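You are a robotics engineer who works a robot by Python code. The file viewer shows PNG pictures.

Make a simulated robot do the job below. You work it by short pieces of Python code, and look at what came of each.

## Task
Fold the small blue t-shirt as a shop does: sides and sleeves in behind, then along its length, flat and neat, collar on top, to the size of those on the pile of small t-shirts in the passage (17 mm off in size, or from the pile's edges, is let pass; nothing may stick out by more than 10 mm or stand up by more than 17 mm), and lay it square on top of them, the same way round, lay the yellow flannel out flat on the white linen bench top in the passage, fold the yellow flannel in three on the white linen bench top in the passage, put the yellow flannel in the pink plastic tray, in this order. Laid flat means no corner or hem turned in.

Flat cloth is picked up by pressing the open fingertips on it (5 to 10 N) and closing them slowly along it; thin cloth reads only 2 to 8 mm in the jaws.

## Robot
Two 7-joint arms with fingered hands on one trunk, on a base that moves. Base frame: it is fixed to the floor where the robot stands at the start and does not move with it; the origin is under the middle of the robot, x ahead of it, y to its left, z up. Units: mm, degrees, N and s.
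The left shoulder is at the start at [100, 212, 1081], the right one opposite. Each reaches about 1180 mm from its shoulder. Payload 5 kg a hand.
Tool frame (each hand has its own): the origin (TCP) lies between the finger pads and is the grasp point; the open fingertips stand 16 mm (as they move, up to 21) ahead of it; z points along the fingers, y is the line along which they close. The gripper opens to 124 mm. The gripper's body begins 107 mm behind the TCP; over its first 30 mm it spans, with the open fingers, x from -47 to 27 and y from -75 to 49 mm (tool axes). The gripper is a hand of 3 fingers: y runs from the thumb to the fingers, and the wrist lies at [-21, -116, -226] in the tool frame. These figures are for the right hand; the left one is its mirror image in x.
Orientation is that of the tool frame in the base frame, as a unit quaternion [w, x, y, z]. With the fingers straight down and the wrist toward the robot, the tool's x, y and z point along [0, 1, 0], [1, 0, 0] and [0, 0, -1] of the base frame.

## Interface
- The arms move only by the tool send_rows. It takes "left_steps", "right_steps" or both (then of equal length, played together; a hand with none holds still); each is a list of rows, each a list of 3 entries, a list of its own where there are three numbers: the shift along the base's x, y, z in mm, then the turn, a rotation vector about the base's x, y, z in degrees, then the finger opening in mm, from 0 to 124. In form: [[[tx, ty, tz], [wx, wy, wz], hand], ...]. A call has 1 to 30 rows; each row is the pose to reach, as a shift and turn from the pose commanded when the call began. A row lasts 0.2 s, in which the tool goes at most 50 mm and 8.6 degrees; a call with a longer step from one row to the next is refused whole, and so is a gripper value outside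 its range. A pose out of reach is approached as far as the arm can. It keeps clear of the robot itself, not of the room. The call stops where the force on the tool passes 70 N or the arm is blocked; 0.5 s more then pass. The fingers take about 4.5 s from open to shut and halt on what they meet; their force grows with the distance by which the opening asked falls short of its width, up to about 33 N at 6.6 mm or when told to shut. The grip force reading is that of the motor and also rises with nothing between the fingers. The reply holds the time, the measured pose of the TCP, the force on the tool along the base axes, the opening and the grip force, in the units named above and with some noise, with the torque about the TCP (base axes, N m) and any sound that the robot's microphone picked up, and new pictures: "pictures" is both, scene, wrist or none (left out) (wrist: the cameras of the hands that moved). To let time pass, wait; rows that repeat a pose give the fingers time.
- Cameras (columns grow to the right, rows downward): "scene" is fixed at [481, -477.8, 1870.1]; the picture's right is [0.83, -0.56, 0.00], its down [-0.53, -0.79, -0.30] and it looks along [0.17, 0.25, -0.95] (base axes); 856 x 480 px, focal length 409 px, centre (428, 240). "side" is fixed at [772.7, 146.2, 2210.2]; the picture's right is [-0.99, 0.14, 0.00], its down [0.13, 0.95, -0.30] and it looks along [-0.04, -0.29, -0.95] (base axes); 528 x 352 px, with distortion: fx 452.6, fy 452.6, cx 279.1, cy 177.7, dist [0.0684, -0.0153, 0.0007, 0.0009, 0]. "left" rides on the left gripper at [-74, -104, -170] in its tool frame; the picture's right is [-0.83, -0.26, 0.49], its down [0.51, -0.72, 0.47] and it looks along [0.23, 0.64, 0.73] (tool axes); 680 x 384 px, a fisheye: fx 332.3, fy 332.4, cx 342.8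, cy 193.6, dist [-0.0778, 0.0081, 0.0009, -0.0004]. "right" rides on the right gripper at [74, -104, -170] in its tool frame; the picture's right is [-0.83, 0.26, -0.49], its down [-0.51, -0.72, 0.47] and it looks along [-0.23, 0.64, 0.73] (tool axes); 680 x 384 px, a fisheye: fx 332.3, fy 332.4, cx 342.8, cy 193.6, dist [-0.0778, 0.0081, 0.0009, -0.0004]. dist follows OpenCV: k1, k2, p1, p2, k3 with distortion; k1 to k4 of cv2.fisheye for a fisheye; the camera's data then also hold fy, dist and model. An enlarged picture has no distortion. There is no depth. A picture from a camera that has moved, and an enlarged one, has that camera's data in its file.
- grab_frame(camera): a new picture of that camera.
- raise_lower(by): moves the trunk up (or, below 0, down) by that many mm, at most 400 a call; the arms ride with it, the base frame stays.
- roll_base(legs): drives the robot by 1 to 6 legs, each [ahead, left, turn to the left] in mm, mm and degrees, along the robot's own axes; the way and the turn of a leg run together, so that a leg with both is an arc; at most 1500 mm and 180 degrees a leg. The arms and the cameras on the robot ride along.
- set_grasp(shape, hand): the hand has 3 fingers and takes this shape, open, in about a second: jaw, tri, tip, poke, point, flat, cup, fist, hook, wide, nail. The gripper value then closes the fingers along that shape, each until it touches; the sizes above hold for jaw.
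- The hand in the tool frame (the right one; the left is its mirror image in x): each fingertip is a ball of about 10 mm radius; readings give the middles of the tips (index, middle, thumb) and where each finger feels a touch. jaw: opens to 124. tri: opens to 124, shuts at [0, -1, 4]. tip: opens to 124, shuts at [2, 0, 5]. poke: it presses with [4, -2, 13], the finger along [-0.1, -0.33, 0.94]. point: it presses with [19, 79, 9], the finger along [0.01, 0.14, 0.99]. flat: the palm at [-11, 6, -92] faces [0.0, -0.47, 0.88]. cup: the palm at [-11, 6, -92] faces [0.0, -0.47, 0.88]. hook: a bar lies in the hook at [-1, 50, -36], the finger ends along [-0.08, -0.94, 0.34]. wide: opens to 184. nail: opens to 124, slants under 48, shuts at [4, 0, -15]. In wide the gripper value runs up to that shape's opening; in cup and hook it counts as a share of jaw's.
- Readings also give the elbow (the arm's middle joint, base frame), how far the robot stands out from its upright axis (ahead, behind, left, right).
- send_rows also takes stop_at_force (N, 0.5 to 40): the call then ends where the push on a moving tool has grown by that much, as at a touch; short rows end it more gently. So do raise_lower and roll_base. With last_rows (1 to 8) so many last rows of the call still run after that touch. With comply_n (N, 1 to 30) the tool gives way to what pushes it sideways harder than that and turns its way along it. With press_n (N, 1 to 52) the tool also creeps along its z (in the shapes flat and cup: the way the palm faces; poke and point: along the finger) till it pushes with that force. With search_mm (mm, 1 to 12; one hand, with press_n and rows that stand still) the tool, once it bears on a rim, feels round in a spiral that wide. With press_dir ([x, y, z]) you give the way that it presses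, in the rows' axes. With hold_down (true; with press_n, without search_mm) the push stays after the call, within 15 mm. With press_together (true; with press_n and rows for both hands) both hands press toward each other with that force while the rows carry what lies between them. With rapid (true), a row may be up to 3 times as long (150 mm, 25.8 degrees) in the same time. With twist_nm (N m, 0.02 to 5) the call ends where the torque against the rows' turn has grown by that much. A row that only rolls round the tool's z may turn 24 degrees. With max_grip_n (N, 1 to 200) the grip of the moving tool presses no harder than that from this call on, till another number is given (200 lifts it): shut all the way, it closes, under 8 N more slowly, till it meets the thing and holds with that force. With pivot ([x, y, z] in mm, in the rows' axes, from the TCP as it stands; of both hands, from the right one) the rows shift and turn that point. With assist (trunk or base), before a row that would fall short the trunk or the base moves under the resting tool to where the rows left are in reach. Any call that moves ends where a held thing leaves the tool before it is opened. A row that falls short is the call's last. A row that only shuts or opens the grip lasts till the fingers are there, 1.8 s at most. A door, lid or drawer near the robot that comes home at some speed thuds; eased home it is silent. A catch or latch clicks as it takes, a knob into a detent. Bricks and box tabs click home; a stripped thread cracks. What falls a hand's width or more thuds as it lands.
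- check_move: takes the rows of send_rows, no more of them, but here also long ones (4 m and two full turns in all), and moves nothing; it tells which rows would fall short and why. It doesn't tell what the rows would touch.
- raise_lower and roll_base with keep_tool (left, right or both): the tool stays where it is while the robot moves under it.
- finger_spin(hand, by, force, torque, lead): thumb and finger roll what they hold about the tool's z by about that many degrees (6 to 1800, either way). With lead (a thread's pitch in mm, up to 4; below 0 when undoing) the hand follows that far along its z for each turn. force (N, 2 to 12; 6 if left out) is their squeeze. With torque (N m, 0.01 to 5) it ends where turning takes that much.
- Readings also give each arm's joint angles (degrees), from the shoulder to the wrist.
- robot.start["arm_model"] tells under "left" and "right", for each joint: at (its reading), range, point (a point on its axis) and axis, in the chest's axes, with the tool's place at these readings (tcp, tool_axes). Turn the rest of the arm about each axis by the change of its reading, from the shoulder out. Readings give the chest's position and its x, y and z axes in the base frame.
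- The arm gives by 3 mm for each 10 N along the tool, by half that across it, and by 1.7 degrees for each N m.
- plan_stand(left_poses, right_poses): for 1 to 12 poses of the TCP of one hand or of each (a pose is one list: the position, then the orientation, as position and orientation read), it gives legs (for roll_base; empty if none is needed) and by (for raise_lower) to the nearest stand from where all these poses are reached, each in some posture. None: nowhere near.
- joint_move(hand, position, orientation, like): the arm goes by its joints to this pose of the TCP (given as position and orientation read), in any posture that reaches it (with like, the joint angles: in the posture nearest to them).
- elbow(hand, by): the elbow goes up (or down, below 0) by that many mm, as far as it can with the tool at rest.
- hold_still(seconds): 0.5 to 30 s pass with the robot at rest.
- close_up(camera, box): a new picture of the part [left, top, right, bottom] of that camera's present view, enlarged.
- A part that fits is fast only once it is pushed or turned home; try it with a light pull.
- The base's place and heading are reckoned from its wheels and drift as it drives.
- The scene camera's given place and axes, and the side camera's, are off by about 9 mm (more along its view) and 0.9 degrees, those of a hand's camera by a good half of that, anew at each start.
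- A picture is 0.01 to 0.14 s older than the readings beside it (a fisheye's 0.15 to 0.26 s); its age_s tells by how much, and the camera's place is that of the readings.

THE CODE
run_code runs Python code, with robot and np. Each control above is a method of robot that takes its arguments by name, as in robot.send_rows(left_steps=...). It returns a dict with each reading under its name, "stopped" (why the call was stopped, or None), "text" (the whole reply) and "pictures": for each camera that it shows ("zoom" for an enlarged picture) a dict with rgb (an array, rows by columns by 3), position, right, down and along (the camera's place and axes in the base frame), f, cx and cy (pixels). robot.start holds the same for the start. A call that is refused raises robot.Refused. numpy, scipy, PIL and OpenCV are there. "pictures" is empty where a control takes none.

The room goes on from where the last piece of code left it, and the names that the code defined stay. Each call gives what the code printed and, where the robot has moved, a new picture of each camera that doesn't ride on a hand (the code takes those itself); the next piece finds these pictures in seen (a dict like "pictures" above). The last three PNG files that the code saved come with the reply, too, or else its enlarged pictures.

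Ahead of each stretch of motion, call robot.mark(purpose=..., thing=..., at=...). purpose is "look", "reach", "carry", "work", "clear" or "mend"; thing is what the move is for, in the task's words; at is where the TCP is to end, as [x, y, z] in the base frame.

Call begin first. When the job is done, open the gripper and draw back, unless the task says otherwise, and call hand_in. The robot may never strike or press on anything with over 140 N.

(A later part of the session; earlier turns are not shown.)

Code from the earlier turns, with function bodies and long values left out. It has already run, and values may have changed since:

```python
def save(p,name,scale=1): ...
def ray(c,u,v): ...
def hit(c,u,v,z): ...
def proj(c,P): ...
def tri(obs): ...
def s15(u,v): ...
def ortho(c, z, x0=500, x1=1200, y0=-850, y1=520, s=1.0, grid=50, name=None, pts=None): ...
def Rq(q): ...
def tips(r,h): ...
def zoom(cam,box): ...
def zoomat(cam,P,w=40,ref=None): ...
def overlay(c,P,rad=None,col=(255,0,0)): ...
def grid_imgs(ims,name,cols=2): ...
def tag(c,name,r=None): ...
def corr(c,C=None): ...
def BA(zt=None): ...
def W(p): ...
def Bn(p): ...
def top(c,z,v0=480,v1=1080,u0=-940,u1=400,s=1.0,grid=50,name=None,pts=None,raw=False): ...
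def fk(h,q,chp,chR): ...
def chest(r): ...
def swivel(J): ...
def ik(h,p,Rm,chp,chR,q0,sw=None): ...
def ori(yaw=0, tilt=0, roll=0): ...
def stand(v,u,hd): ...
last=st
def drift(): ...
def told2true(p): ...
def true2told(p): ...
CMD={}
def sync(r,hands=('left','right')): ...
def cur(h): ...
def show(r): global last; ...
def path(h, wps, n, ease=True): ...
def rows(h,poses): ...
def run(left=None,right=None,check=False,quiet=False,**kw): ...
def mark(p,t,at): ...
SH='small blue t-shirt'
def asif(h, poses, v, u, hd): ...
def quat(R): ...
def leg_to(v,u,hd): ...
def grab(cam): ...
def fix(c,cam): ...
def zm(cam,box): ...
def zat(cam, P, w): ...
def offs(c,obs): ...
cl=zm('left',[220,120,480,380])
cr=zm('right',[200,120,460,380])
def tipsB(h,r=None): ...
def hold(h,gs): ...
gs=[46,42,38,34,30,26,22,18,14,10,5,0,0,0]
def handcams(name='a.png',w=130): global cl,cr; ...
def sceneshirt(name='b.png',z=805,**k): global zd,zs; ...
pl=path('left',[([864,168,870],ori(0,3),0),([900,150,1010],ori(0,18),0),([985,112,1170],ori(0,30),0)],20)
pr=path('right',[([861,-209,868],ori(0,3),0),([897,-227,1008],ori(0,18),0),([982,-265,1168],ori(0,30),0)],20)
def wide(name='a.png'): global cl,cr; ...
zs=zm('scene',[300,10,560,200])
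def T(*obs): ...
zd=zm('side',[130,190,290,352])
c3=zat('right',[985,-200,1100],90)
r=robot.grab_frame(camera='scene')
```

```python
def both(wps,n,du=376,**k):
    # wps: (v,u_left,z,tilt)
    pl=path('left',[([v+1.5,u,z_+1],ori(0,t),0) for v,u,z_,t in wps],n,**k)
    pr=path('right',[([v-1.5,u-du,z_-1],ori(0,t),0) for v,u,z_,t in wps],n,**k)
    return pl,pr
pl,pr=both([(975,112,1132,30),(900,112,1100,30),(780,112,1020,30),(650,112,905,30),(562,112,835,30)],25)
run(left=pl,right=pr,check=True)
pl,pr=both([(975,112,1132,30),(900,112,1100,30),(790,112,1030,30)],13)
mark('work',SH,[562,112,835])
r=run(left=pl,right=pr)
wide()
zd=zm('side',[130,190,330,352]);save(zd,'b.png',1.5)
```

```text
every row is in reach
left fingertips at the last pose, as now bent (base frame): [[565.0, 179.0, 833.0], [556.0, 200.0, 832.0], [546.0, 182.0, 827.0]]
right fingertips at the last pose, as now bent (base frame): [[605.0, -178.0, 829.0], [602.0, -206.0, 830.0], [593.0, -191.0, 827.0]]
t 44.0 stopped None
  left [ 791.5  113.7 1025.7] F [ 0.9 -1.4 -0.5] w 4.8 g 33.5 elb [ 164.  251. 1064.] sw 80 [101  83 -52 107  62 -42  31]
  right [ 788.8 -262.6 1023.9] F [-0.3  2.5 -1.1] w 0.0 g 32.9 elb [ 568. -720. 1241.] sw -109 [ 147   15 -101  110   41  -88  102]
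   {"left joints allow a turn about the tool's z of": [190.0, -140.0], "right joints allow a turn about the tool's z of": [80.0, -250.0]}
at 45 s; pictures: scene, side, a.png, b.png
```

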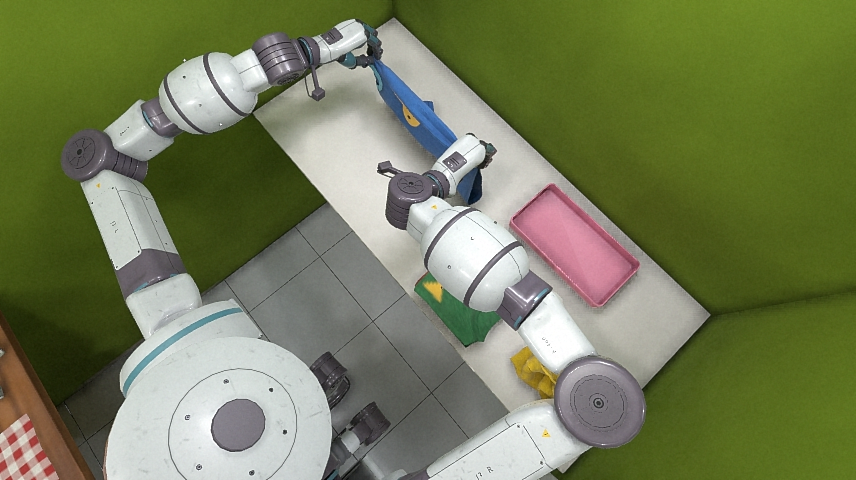

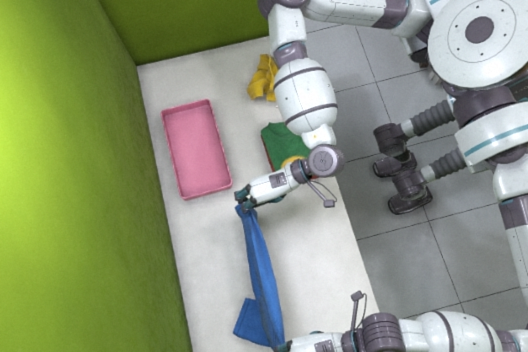

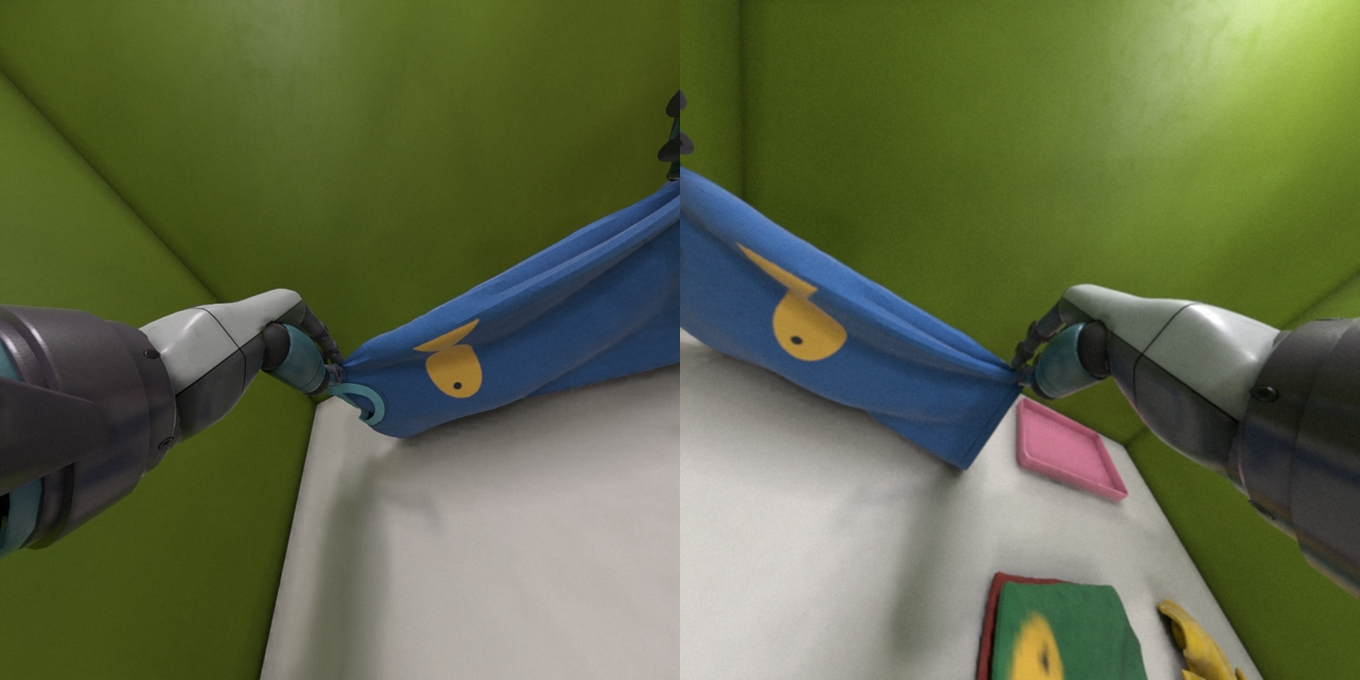

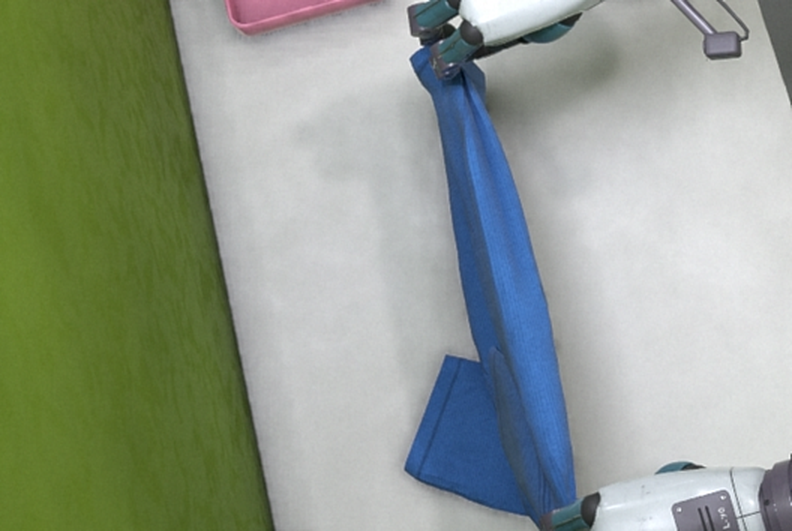

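```python
pl,pr=both([(700,112,962,30),(620,112,890,30),(562,112,836,30)],14)
r=run(left=pl,right=pr)
wide()
sceneshirt()
```

```text
t 48.3 stopped None
  left [563.3 114.3 831.2] F [ 1.1 -1.4 -0.1] w 4.8 g 33.3 elb [ -56.  228. 1115.] sw 105 [111 111 -95 131  10 -18  78]
  right [ 560.4 -262.8  830.4] F [-0.4  2.1 -0.5] w 0.0 g 32.3 elb [ 596. -610. 1139.] sw -109 [ 135    2 -112  132   33 -115  131]
   {"left joints allow a turn about the tool's z of": [300.0, -120.0], "right joints allow a turn about the tool's z of": [30.0, -110.0]}
at 48 s; pictures: scene, side, a.png, b.png
```

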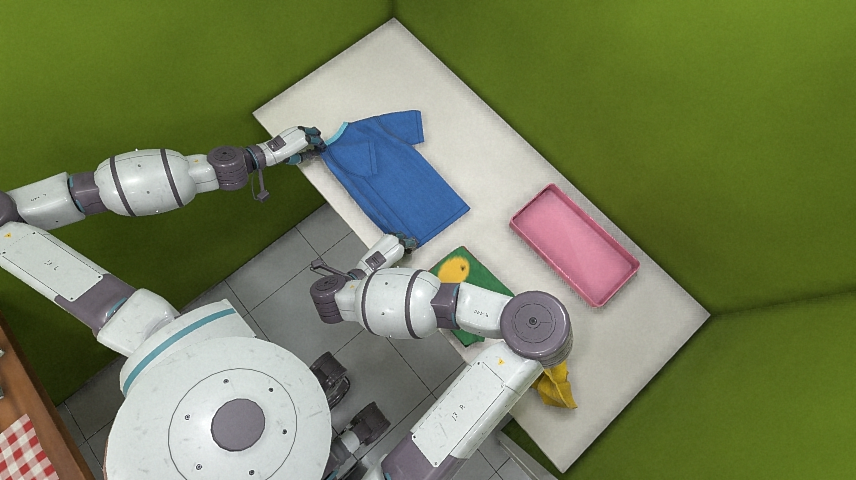

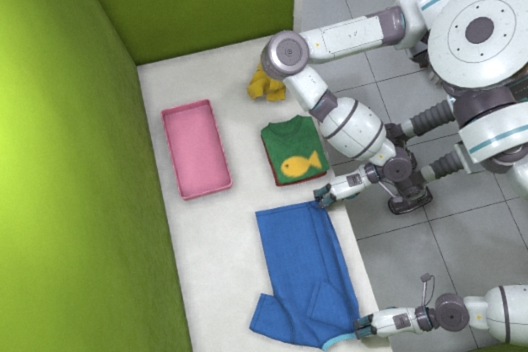

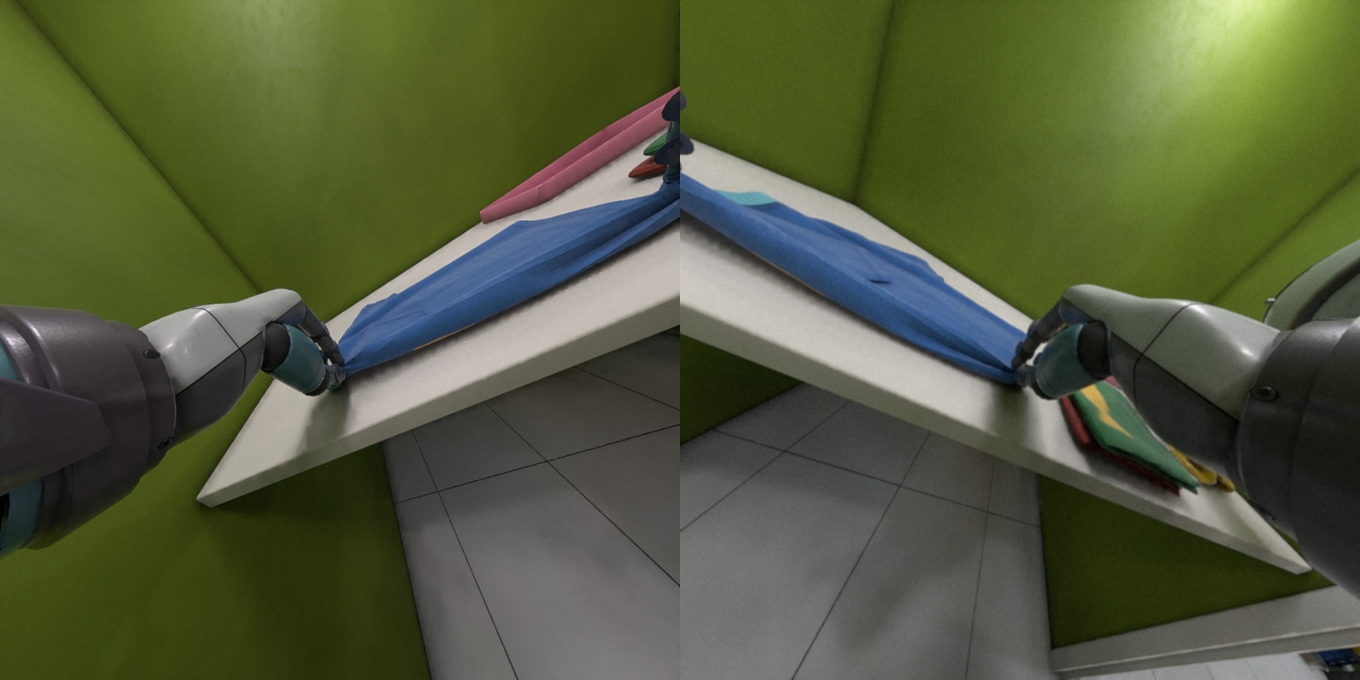

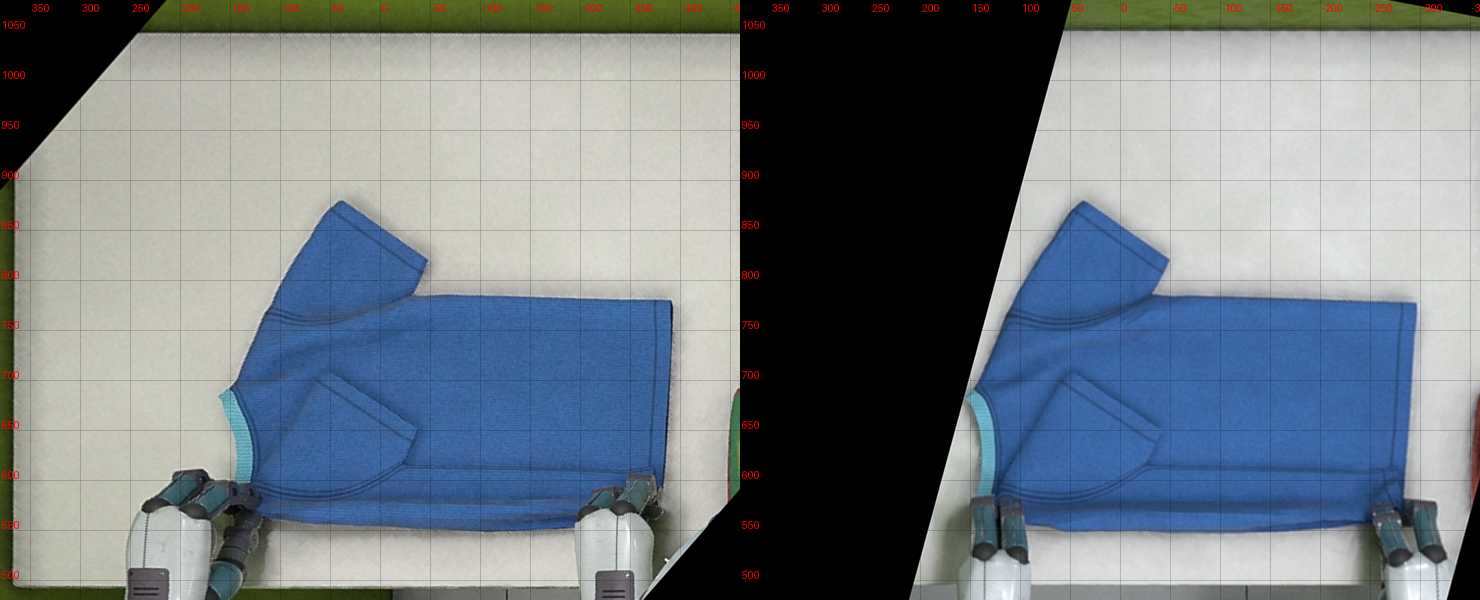

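```python
mark('clear',SH,[540,112,890])
def rel(h,d,R=None,g=None,t=None):
    p=cur(h)[0]+np.array(d,float); return (p,R,g) if t is None else (p,R,g,t)
pl=path('left',[rel('left',[-3,0,0],None,20,4),rel('left',[-9,0,3],None,36,7),rel('left',[-25,0,60],ori(0,22),40,12)],12,ease=False)
pr=path('right',[rel('right',[-3,0,0],None,20,4),rel('right',[-9,0,3],ori(0,28),36,7),rel('right',[-10,0,60],ori(0,18),40,12)],12,ease=False)
run(left=pl,right=pr,check=True)
r=run(left=pl,right=pr)
wide()
sceneshirt(v1=920,u0=-330,u1=200,s=1.4)
```

```text
every row is in reach
left fingertips at the last pose, as now bent (base frame): [[540.0, 176.0, 893.0], [531.0, 197.0, 892.0], [521.0, 179.0, 888.0]]
right fingertips at the last pose, as now bent (base frame): [[595.0, -179.0, 888.0], [592.0, -208.0, 890.0], [582.0, -192.0, 888.0]]
t 51.9 stopped None
  left [538.9 114.7 891.4] F [ 0.6 -0.6 -0.3] w 38.4 g 0.0 elb [ -54.  203. 1233.] sw 114 [ 82 119 -64 133  39 -15  64]
  right [ 551.2 -262.   889.5] F [-0.1  1.1 -0.7] w 40.7 g 0.0 elb [ 583. -645. 1210.] sw -110 [ 143    7 -103  132   52 -105  127]
   {"left joints allow a turn about the tool's z of": [360.0, -130.0], "right joints allow a turn about the tool's z of": [40.0, -90.0]}
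at 52 s; pictures: scene, side, a.png, b.png
```

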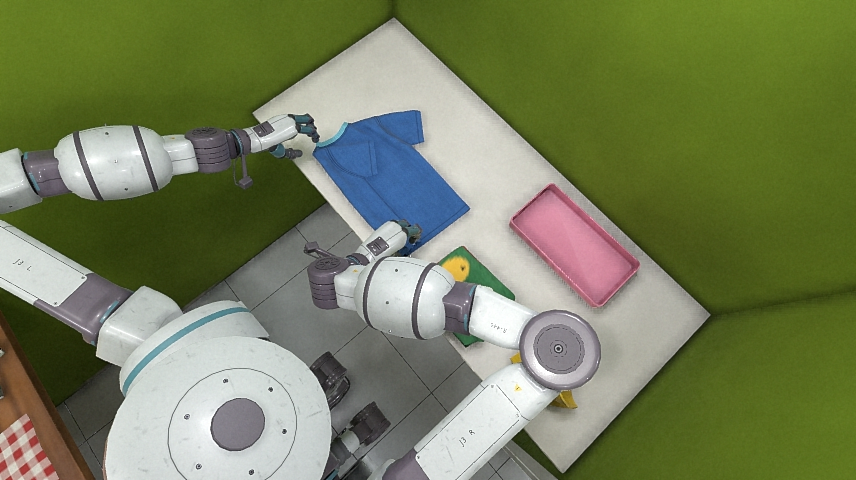

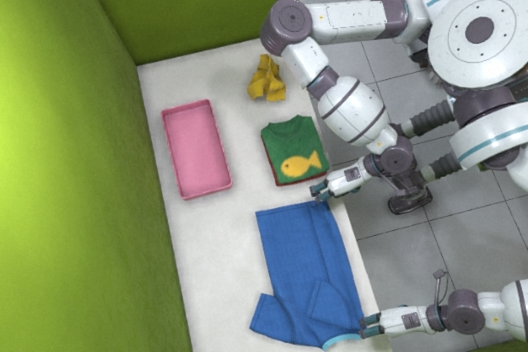

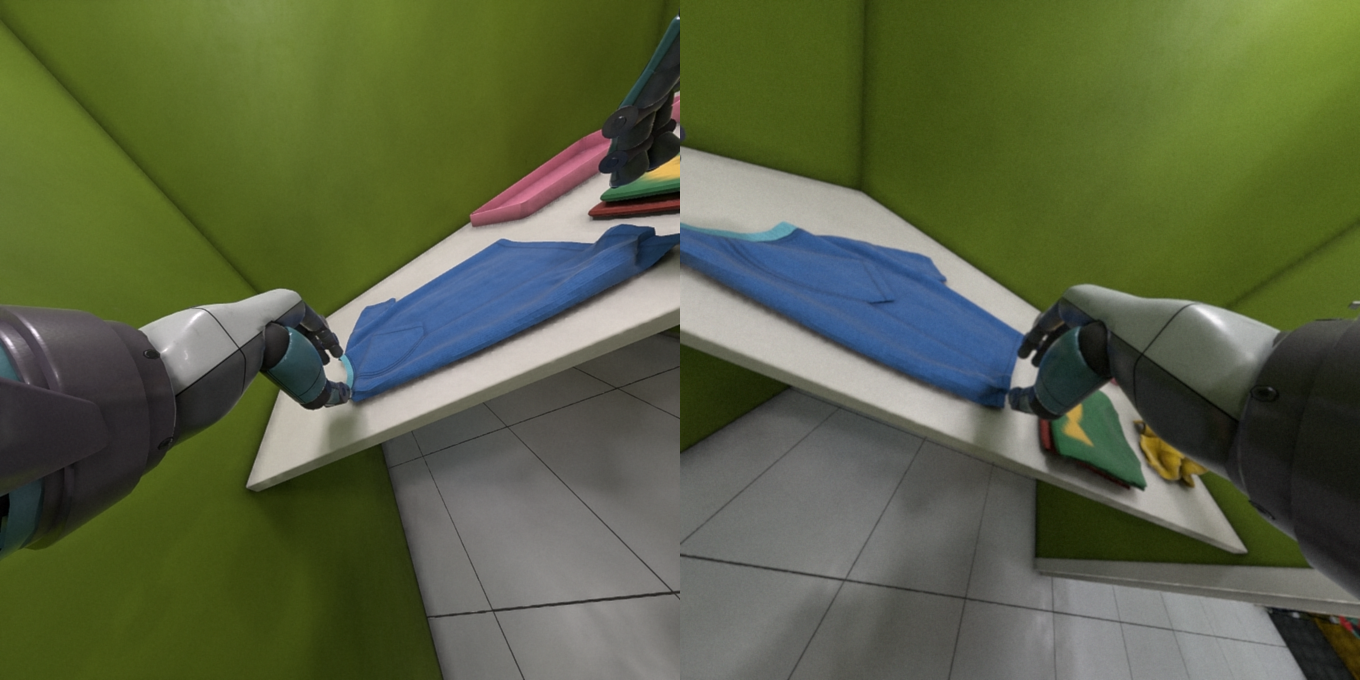

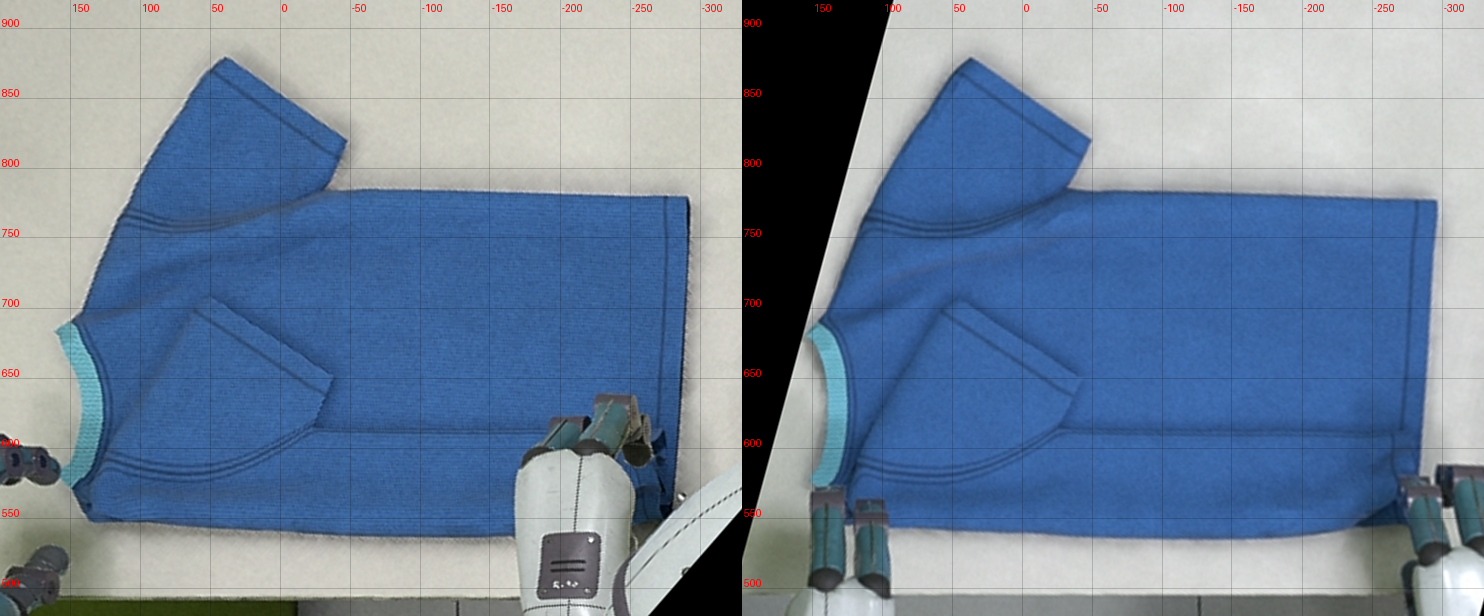

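```python
e1=zat('left',[570,-260,815],40);e2=zat('right',[570,-260,810],60);e3=zat('side',[570,-260,810],35);e4=zat('scene',[560,120,810],40)
grid_imgs([e1['rgb'],e2['rgb']],'a.png');save(e3,'b.png',1.5);save(e4,'c.png')
```

```text
at 52 s; pictures: a.png, b.png, c.png
```

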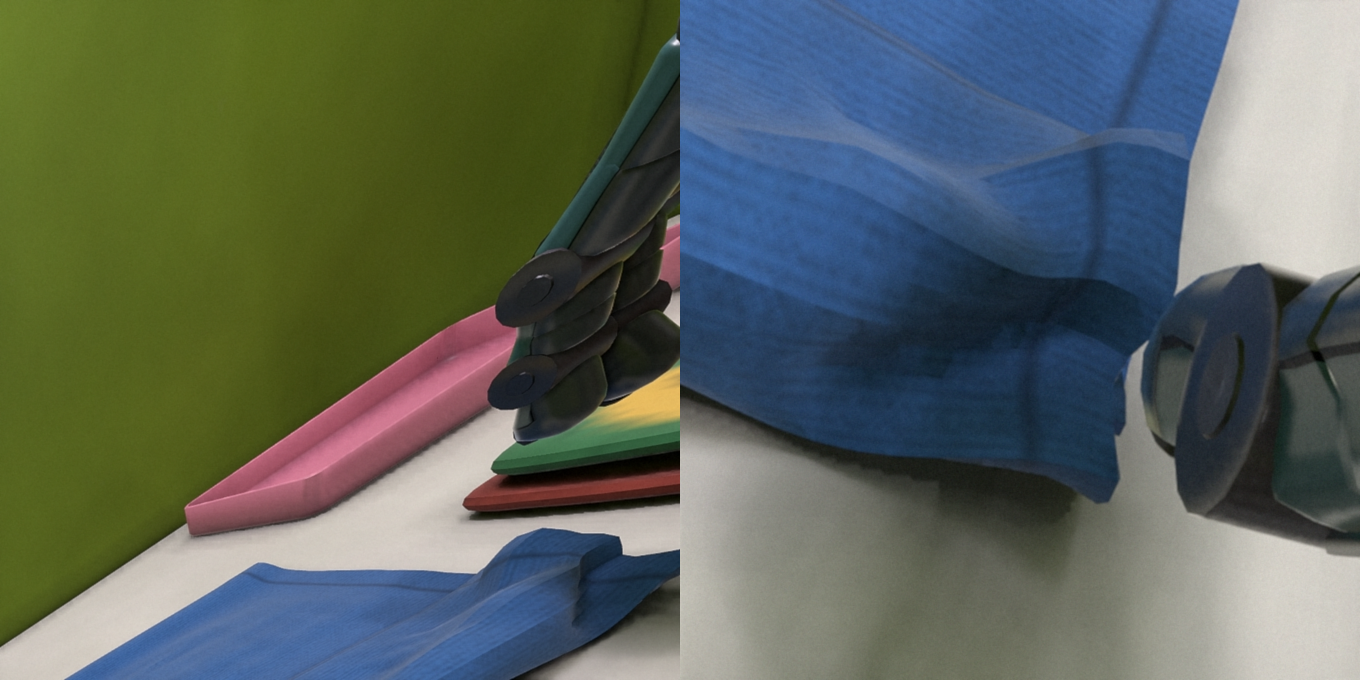

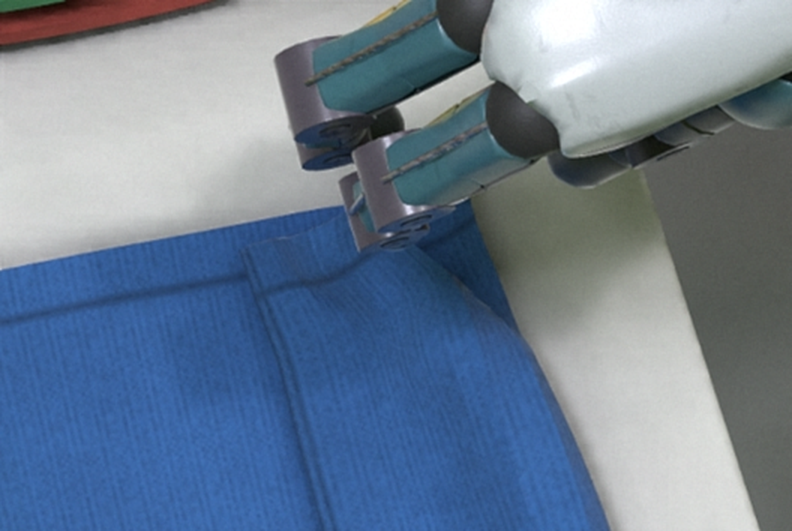

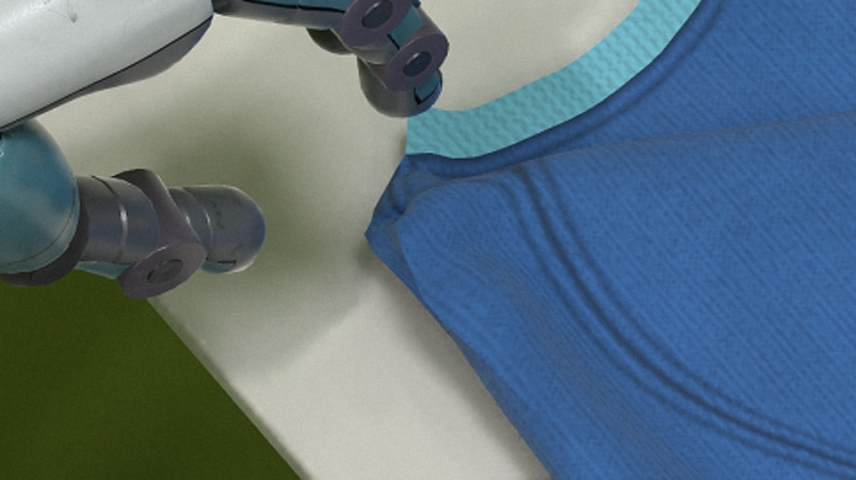

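```python
e5=zat('left',[560,-260,790],28);e6=zat('scene',[590,-270,812],30)
save(e5,'a.png');save(e6,'b.png')
print('corner',T((e3,*s15(243,247)),(e2,512,155)),T((e3,*s15(243,247)),(e1,527,533)))
print('hemline at flap edge',T((e3,*s15(258,293)),(e2,415,135)))
print('tip',T((e3,*s15(470,200)),(e2,430,500)))
grid_imgs([top(e2,815,v0=510,v1=660,u0=-330,u1=-180,s=4,grid=10),top(e3,815,v0=510,v1=660,u0=-330,u1=-180,s=4,grid=10)],'c.png')
```

```text
corner (array([ 612. , -277.4,  814.7]), [1.0, 1.0]) (array([ 610.5, -276. ,  832.2]), [5.2, 5.2])
hemline at flap edge (array([ 611.3, -262.9,  808.8]), [0.8, 0.8])
tip (array([ 545.6, -275.2,  812.2]), [1.9, 1.9])
at 52 s; pictures: a.png, b.png, c.png
```

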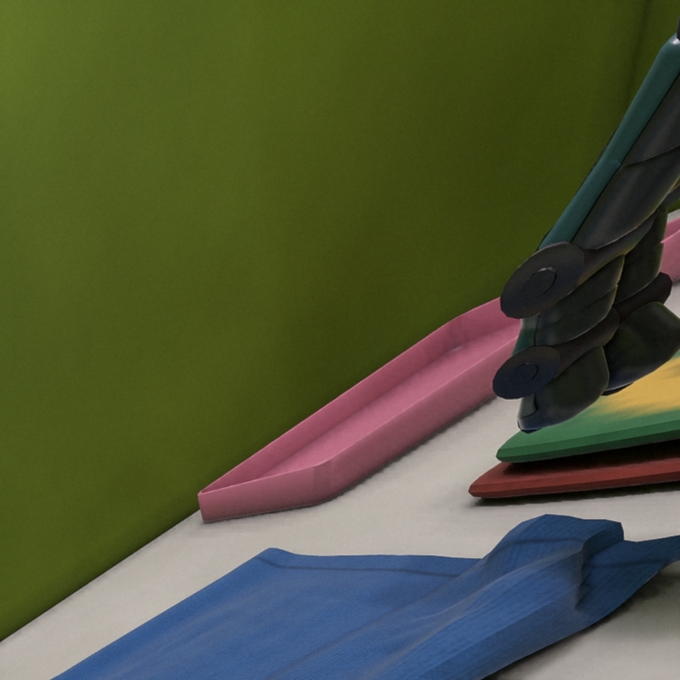

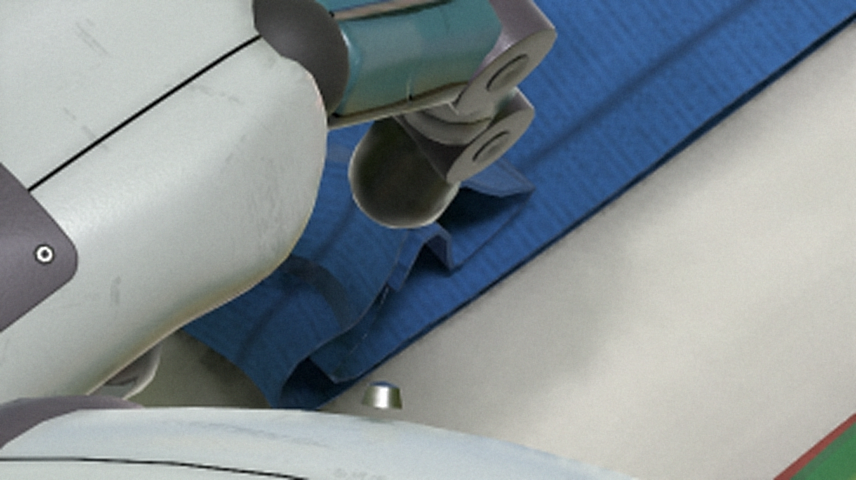

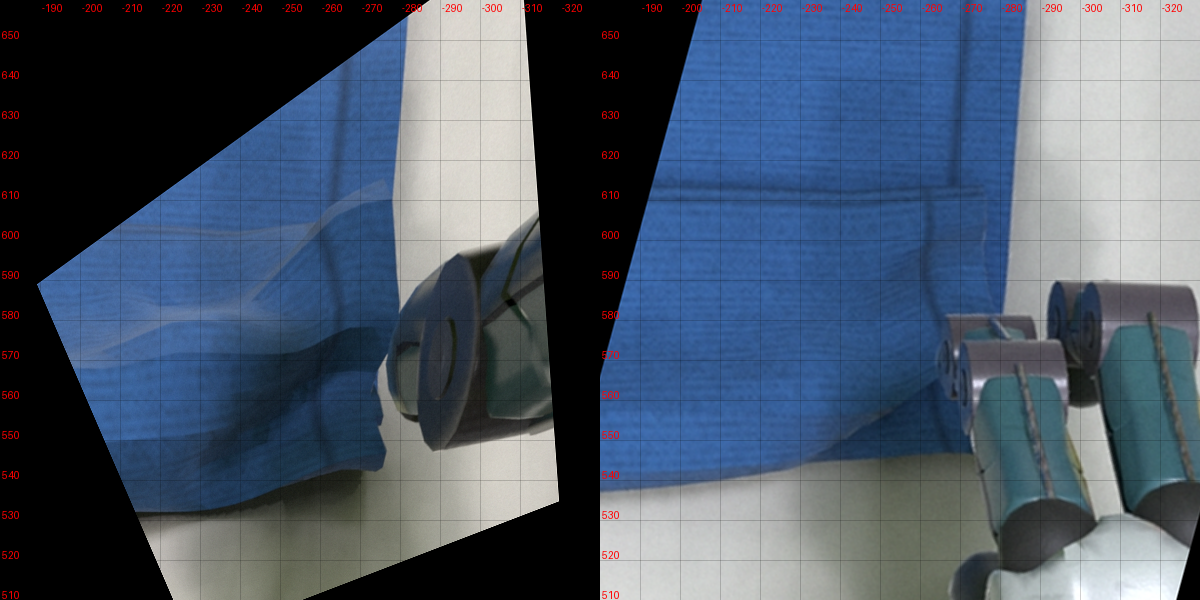

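```python
e7=zat('left',[570,120,810],55);e8=zat('right',[570,110,810],35)
grid_imgs([e7['rgb'],e8['rgb']],'a.png')
```

```text
at 52 s; pictures: a.png
```

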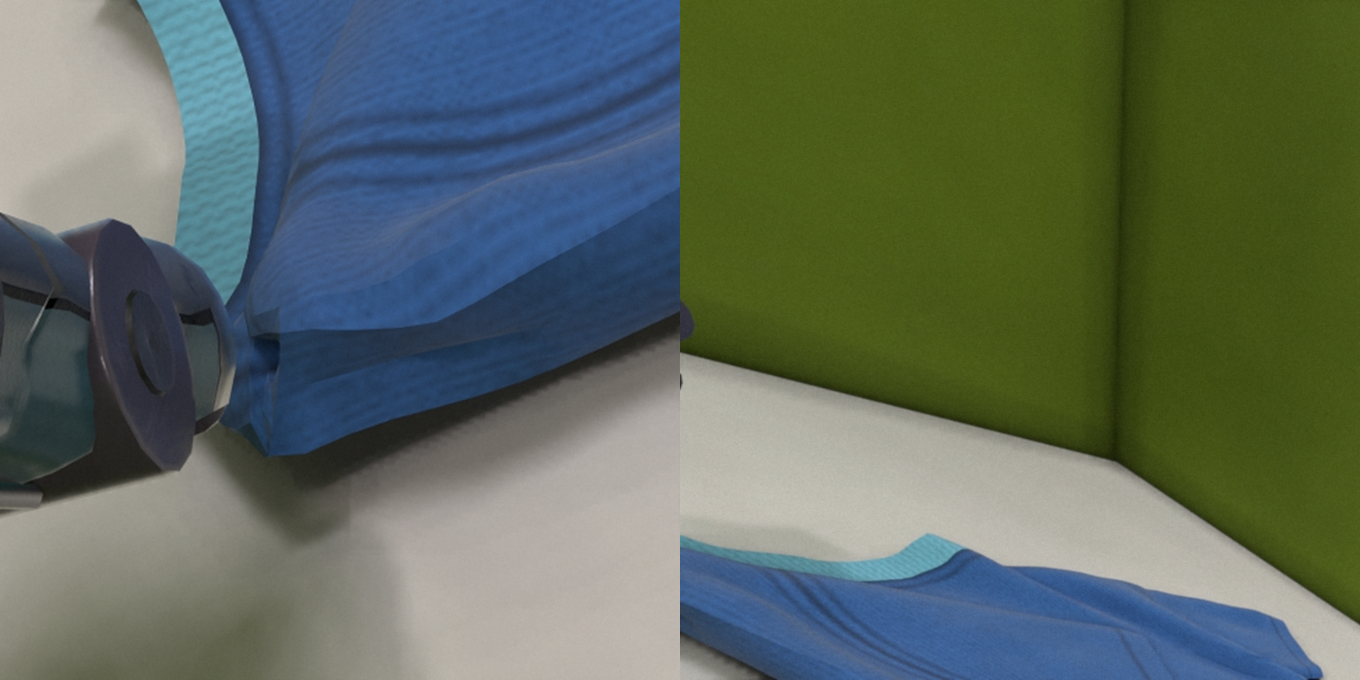

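```python
pl=path('left',[([562,116,862],ori(-25,4),30),([569,115,830],ori(-30,0),30)],9)
pr=path('right',[([572,-259,862],ori(0,4),35),([578,-259,830],ori(0,0),35)],9)
run(left=pl,right=pr,check=True)
mark('mend',SH,[578,-259,822])
r=run(left=pl,right=pr)
r=run(left=hold('left',[30]*4),right=hold('right',[35]*4),press_n=3)
handcams()
```

```text
every row is in reach
left fingertips at the last pose, as now bent (base frame): [[579.0, 168.0, 819.0], [590.0, 190.0, 819.0], [528.0, 198.0, 821.0]]
right fingertips at the last pose, as now bent (base frame): [[640.0, -172.0, 820.0], [643.0, -196.0, 820.0], [581.0, -188.0, 822.0]]
t 54.3 stopped None
  left [569.3 116.7 825. ] F [-0.6 -0.6  0.2] w 30.6 g 0.0 elb [ 219.  114. 1400.] sw 157 [ 19 138 -31 114  35  24  68]
  right [ 578.1 -258.1  825.5] F [-0.1 -0.4 -0.6] w 36.3 g 0.0 elb [ 593. -690. 1153.] sw -103 [ 136   12 -102  123   59  -92  116]
   {"left joints allow a turn about the tool's z of": [360.0, -190.0], "right joints allow a turn about the tool's z of": [60.0, -270.0]}
t 55.6 stopped None
  left [569.5 116.7 820.6] F [-0.3 -0.1  0.9] w 30.8 g 0.0 elb [ 220.  117. 1397.] sw 157 [ 18 138 -31 114  35  23  68]
  right [ 578.3 -257.8  820.4] F [-0.1  0.2  0.1] w 36.3 g 0.0 elb [ 594. -689. 1150.] sw -103 [ 136   12 -102  123   59  -92  116]
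   {'left_mean force': [-0.29, -0.25, 0.46], 'right_mean force': [0.05, 0.09, -0.06], "left joints allow a turn about the tool's z of": [360.0, -190.0], "right joints allow a turn about the tool's z of": [60.0, -270.0]}
at 56 s; pictures: scene, side, a.png
```

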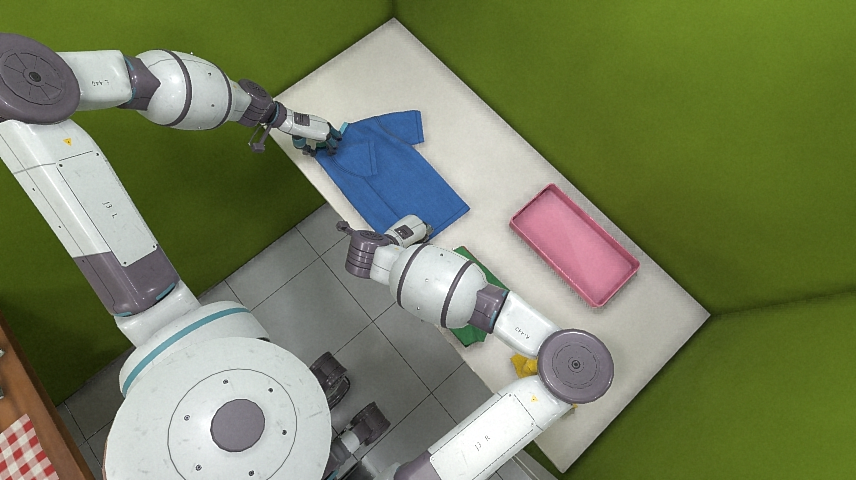

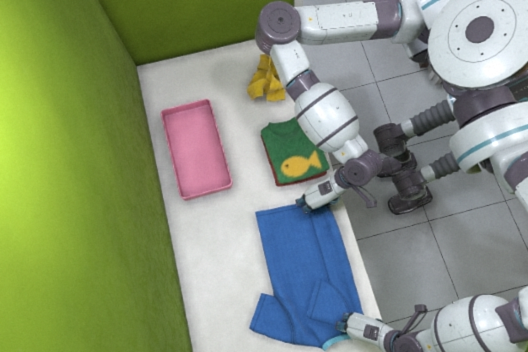

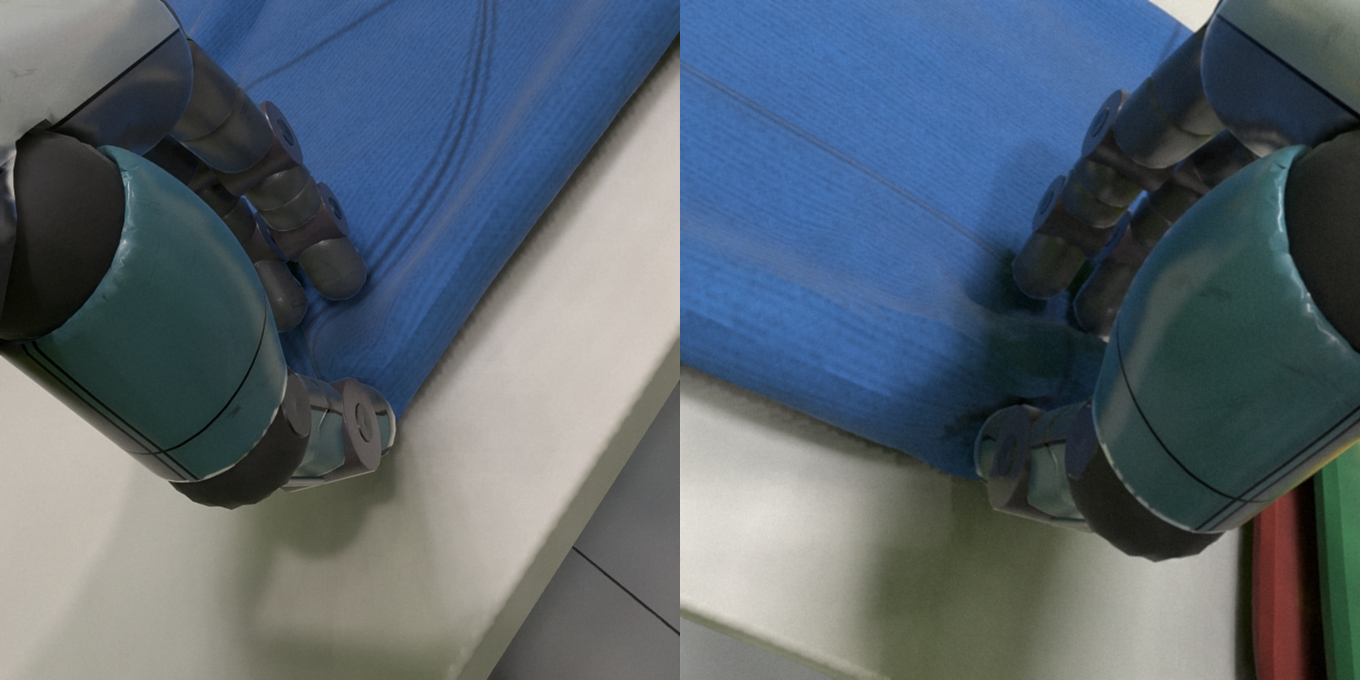

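```python
def spread(h,g0,g1,d,n,pre=3):
    p,R,g=cur(h); d=np.array(d,float)
    return [(p,R,g0)]*pre+[(p+d*s,R,g0+(g1-g0)*s) for s in np.arange(1,n+1)/n]
r=run(left=spread('left',30,51,[6,-3.5,0],7),right=spread('right',35,63,[5,0,0],7),press_n=3)
handcams()
zs=zat('scene',[590,-270,812],40);save(zs,'b.png')
```

```text
t 58.5 stopped None
  left [574.3 113.1 820.1] F [-0.9  0.2  3.4] w 51.9 g 0.0 elb [ 223.  117. 1395.] sw 157 [ 18 138 -30 113  35  23  68]
  right [ 582.9 -257.9  817.8] F [-1.2  0.2  2.8] w 64.6 g 0.1 elb [ 594. -689. 1147.] sw -103 [ 135   12 -103  122   58  -92  115]
   {"left joints allow a turn about the tool's z of": [360.0, -190.0], "right joints allow a turn about the tool's z of": [70.0, -270.0]}
at 59 s; pictures: scene, side, a.png, b.png
```

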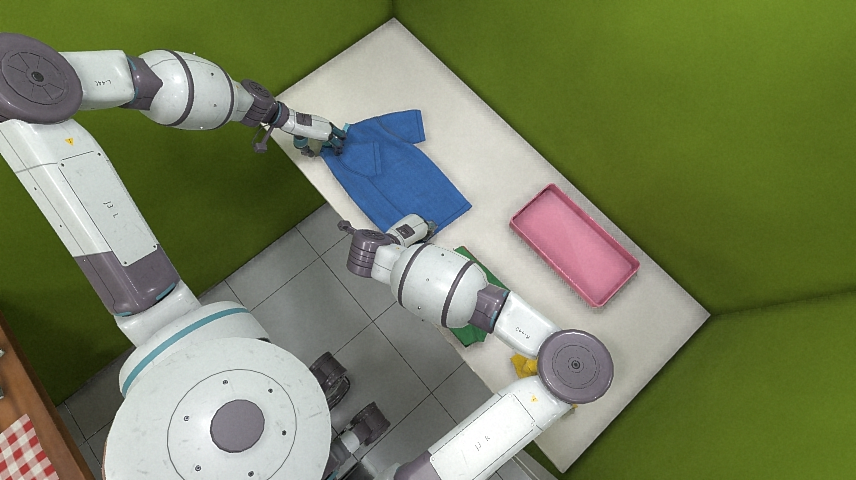

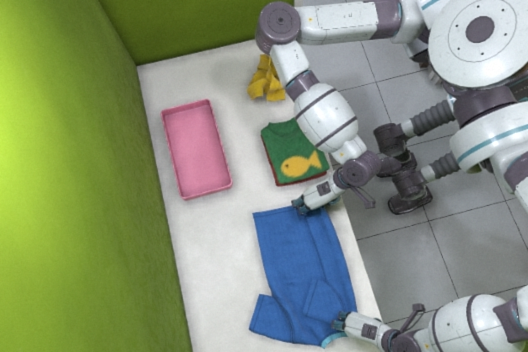

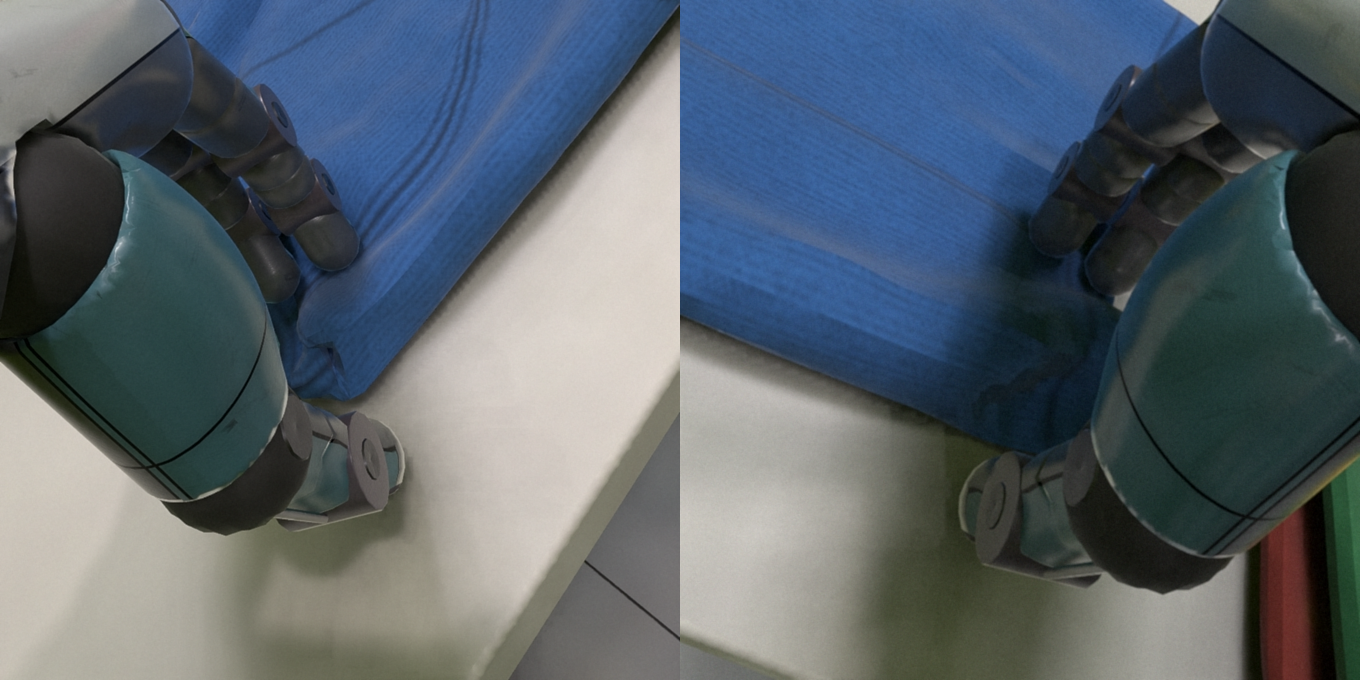

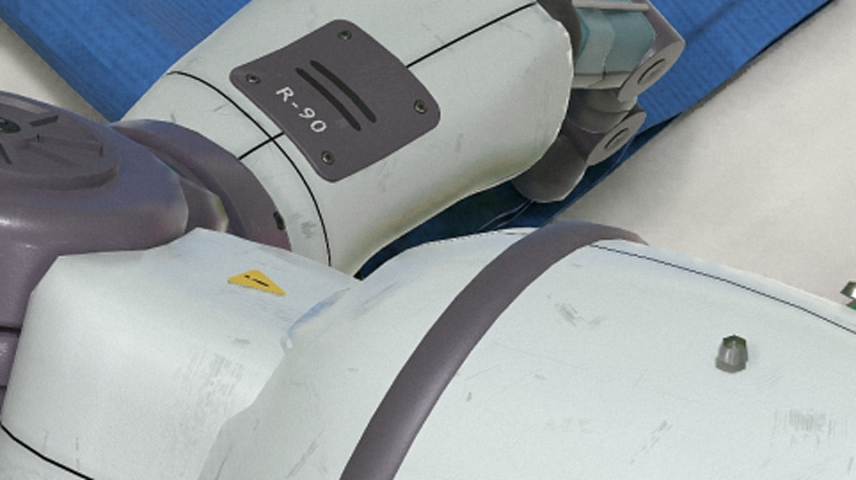

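```python
def resync(hands=('left','right')):
    for h in hands:
        if np.linalg.norm(last[h+'_contact_force'])<3: CMD[h][0]=np.array(last[h+'_position'],float)
pl=path('left',[rel('left',[0,0,30]),([680,90,900],ori(-15,0),36)],8)
pr=path('right',[rel('right',[0,0,30]),([690,-270,900],ori(0,0),36)],8)
run(left=pl,right=pr,check=True)
mark('reach',SH,[870,40,820])
r=run(left=pl,right=pr);resync()
sceneshirt(v1=920,u0=-330,u1=200,s=1.4)
e1=zat('left',[600,-260,815],60);e2=zat('right',[600,100,810],60);grid_imgs([e1['rgb'],e2['rgb']],'a.png')
```

```text
every row is in reach
left fingertips at the last pose, as now bent (base frame): [[705.0, 160.0, 893.0], [708.0, 185.0, 893.0], [634.0, 179.0, 895.0]]
right fingertips at the last pose, as now bent (base frame): [[765.0, -169.0, 893.0], [769.0, -192.0, 893.0], [683.0, -187.0, 896.0]]
t 60.9 stopped None
  left [680.5  90.4 898.9] F [-0.1  0.   0.4] w 34.0 g 0.0 elb [ 256.   73. 1424.] sw 156 [ 15 144 -19 108  21  17 105]
  right [ 689.9 -270.2  898.9] F [-0.4  0.1  0. ] w 34.4 g 0.0 elb [ 582. -731. 1182.] sw -102 [140  17 -98 111  64 -87  99]
   {"left joints allow a turn about the tool's z of": [350.0, -10.0], "right joints allow a turn about the tool's z of": [90.0, -250.0]}
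at 61 s; pictures: scene, side, b.png, a.png
```

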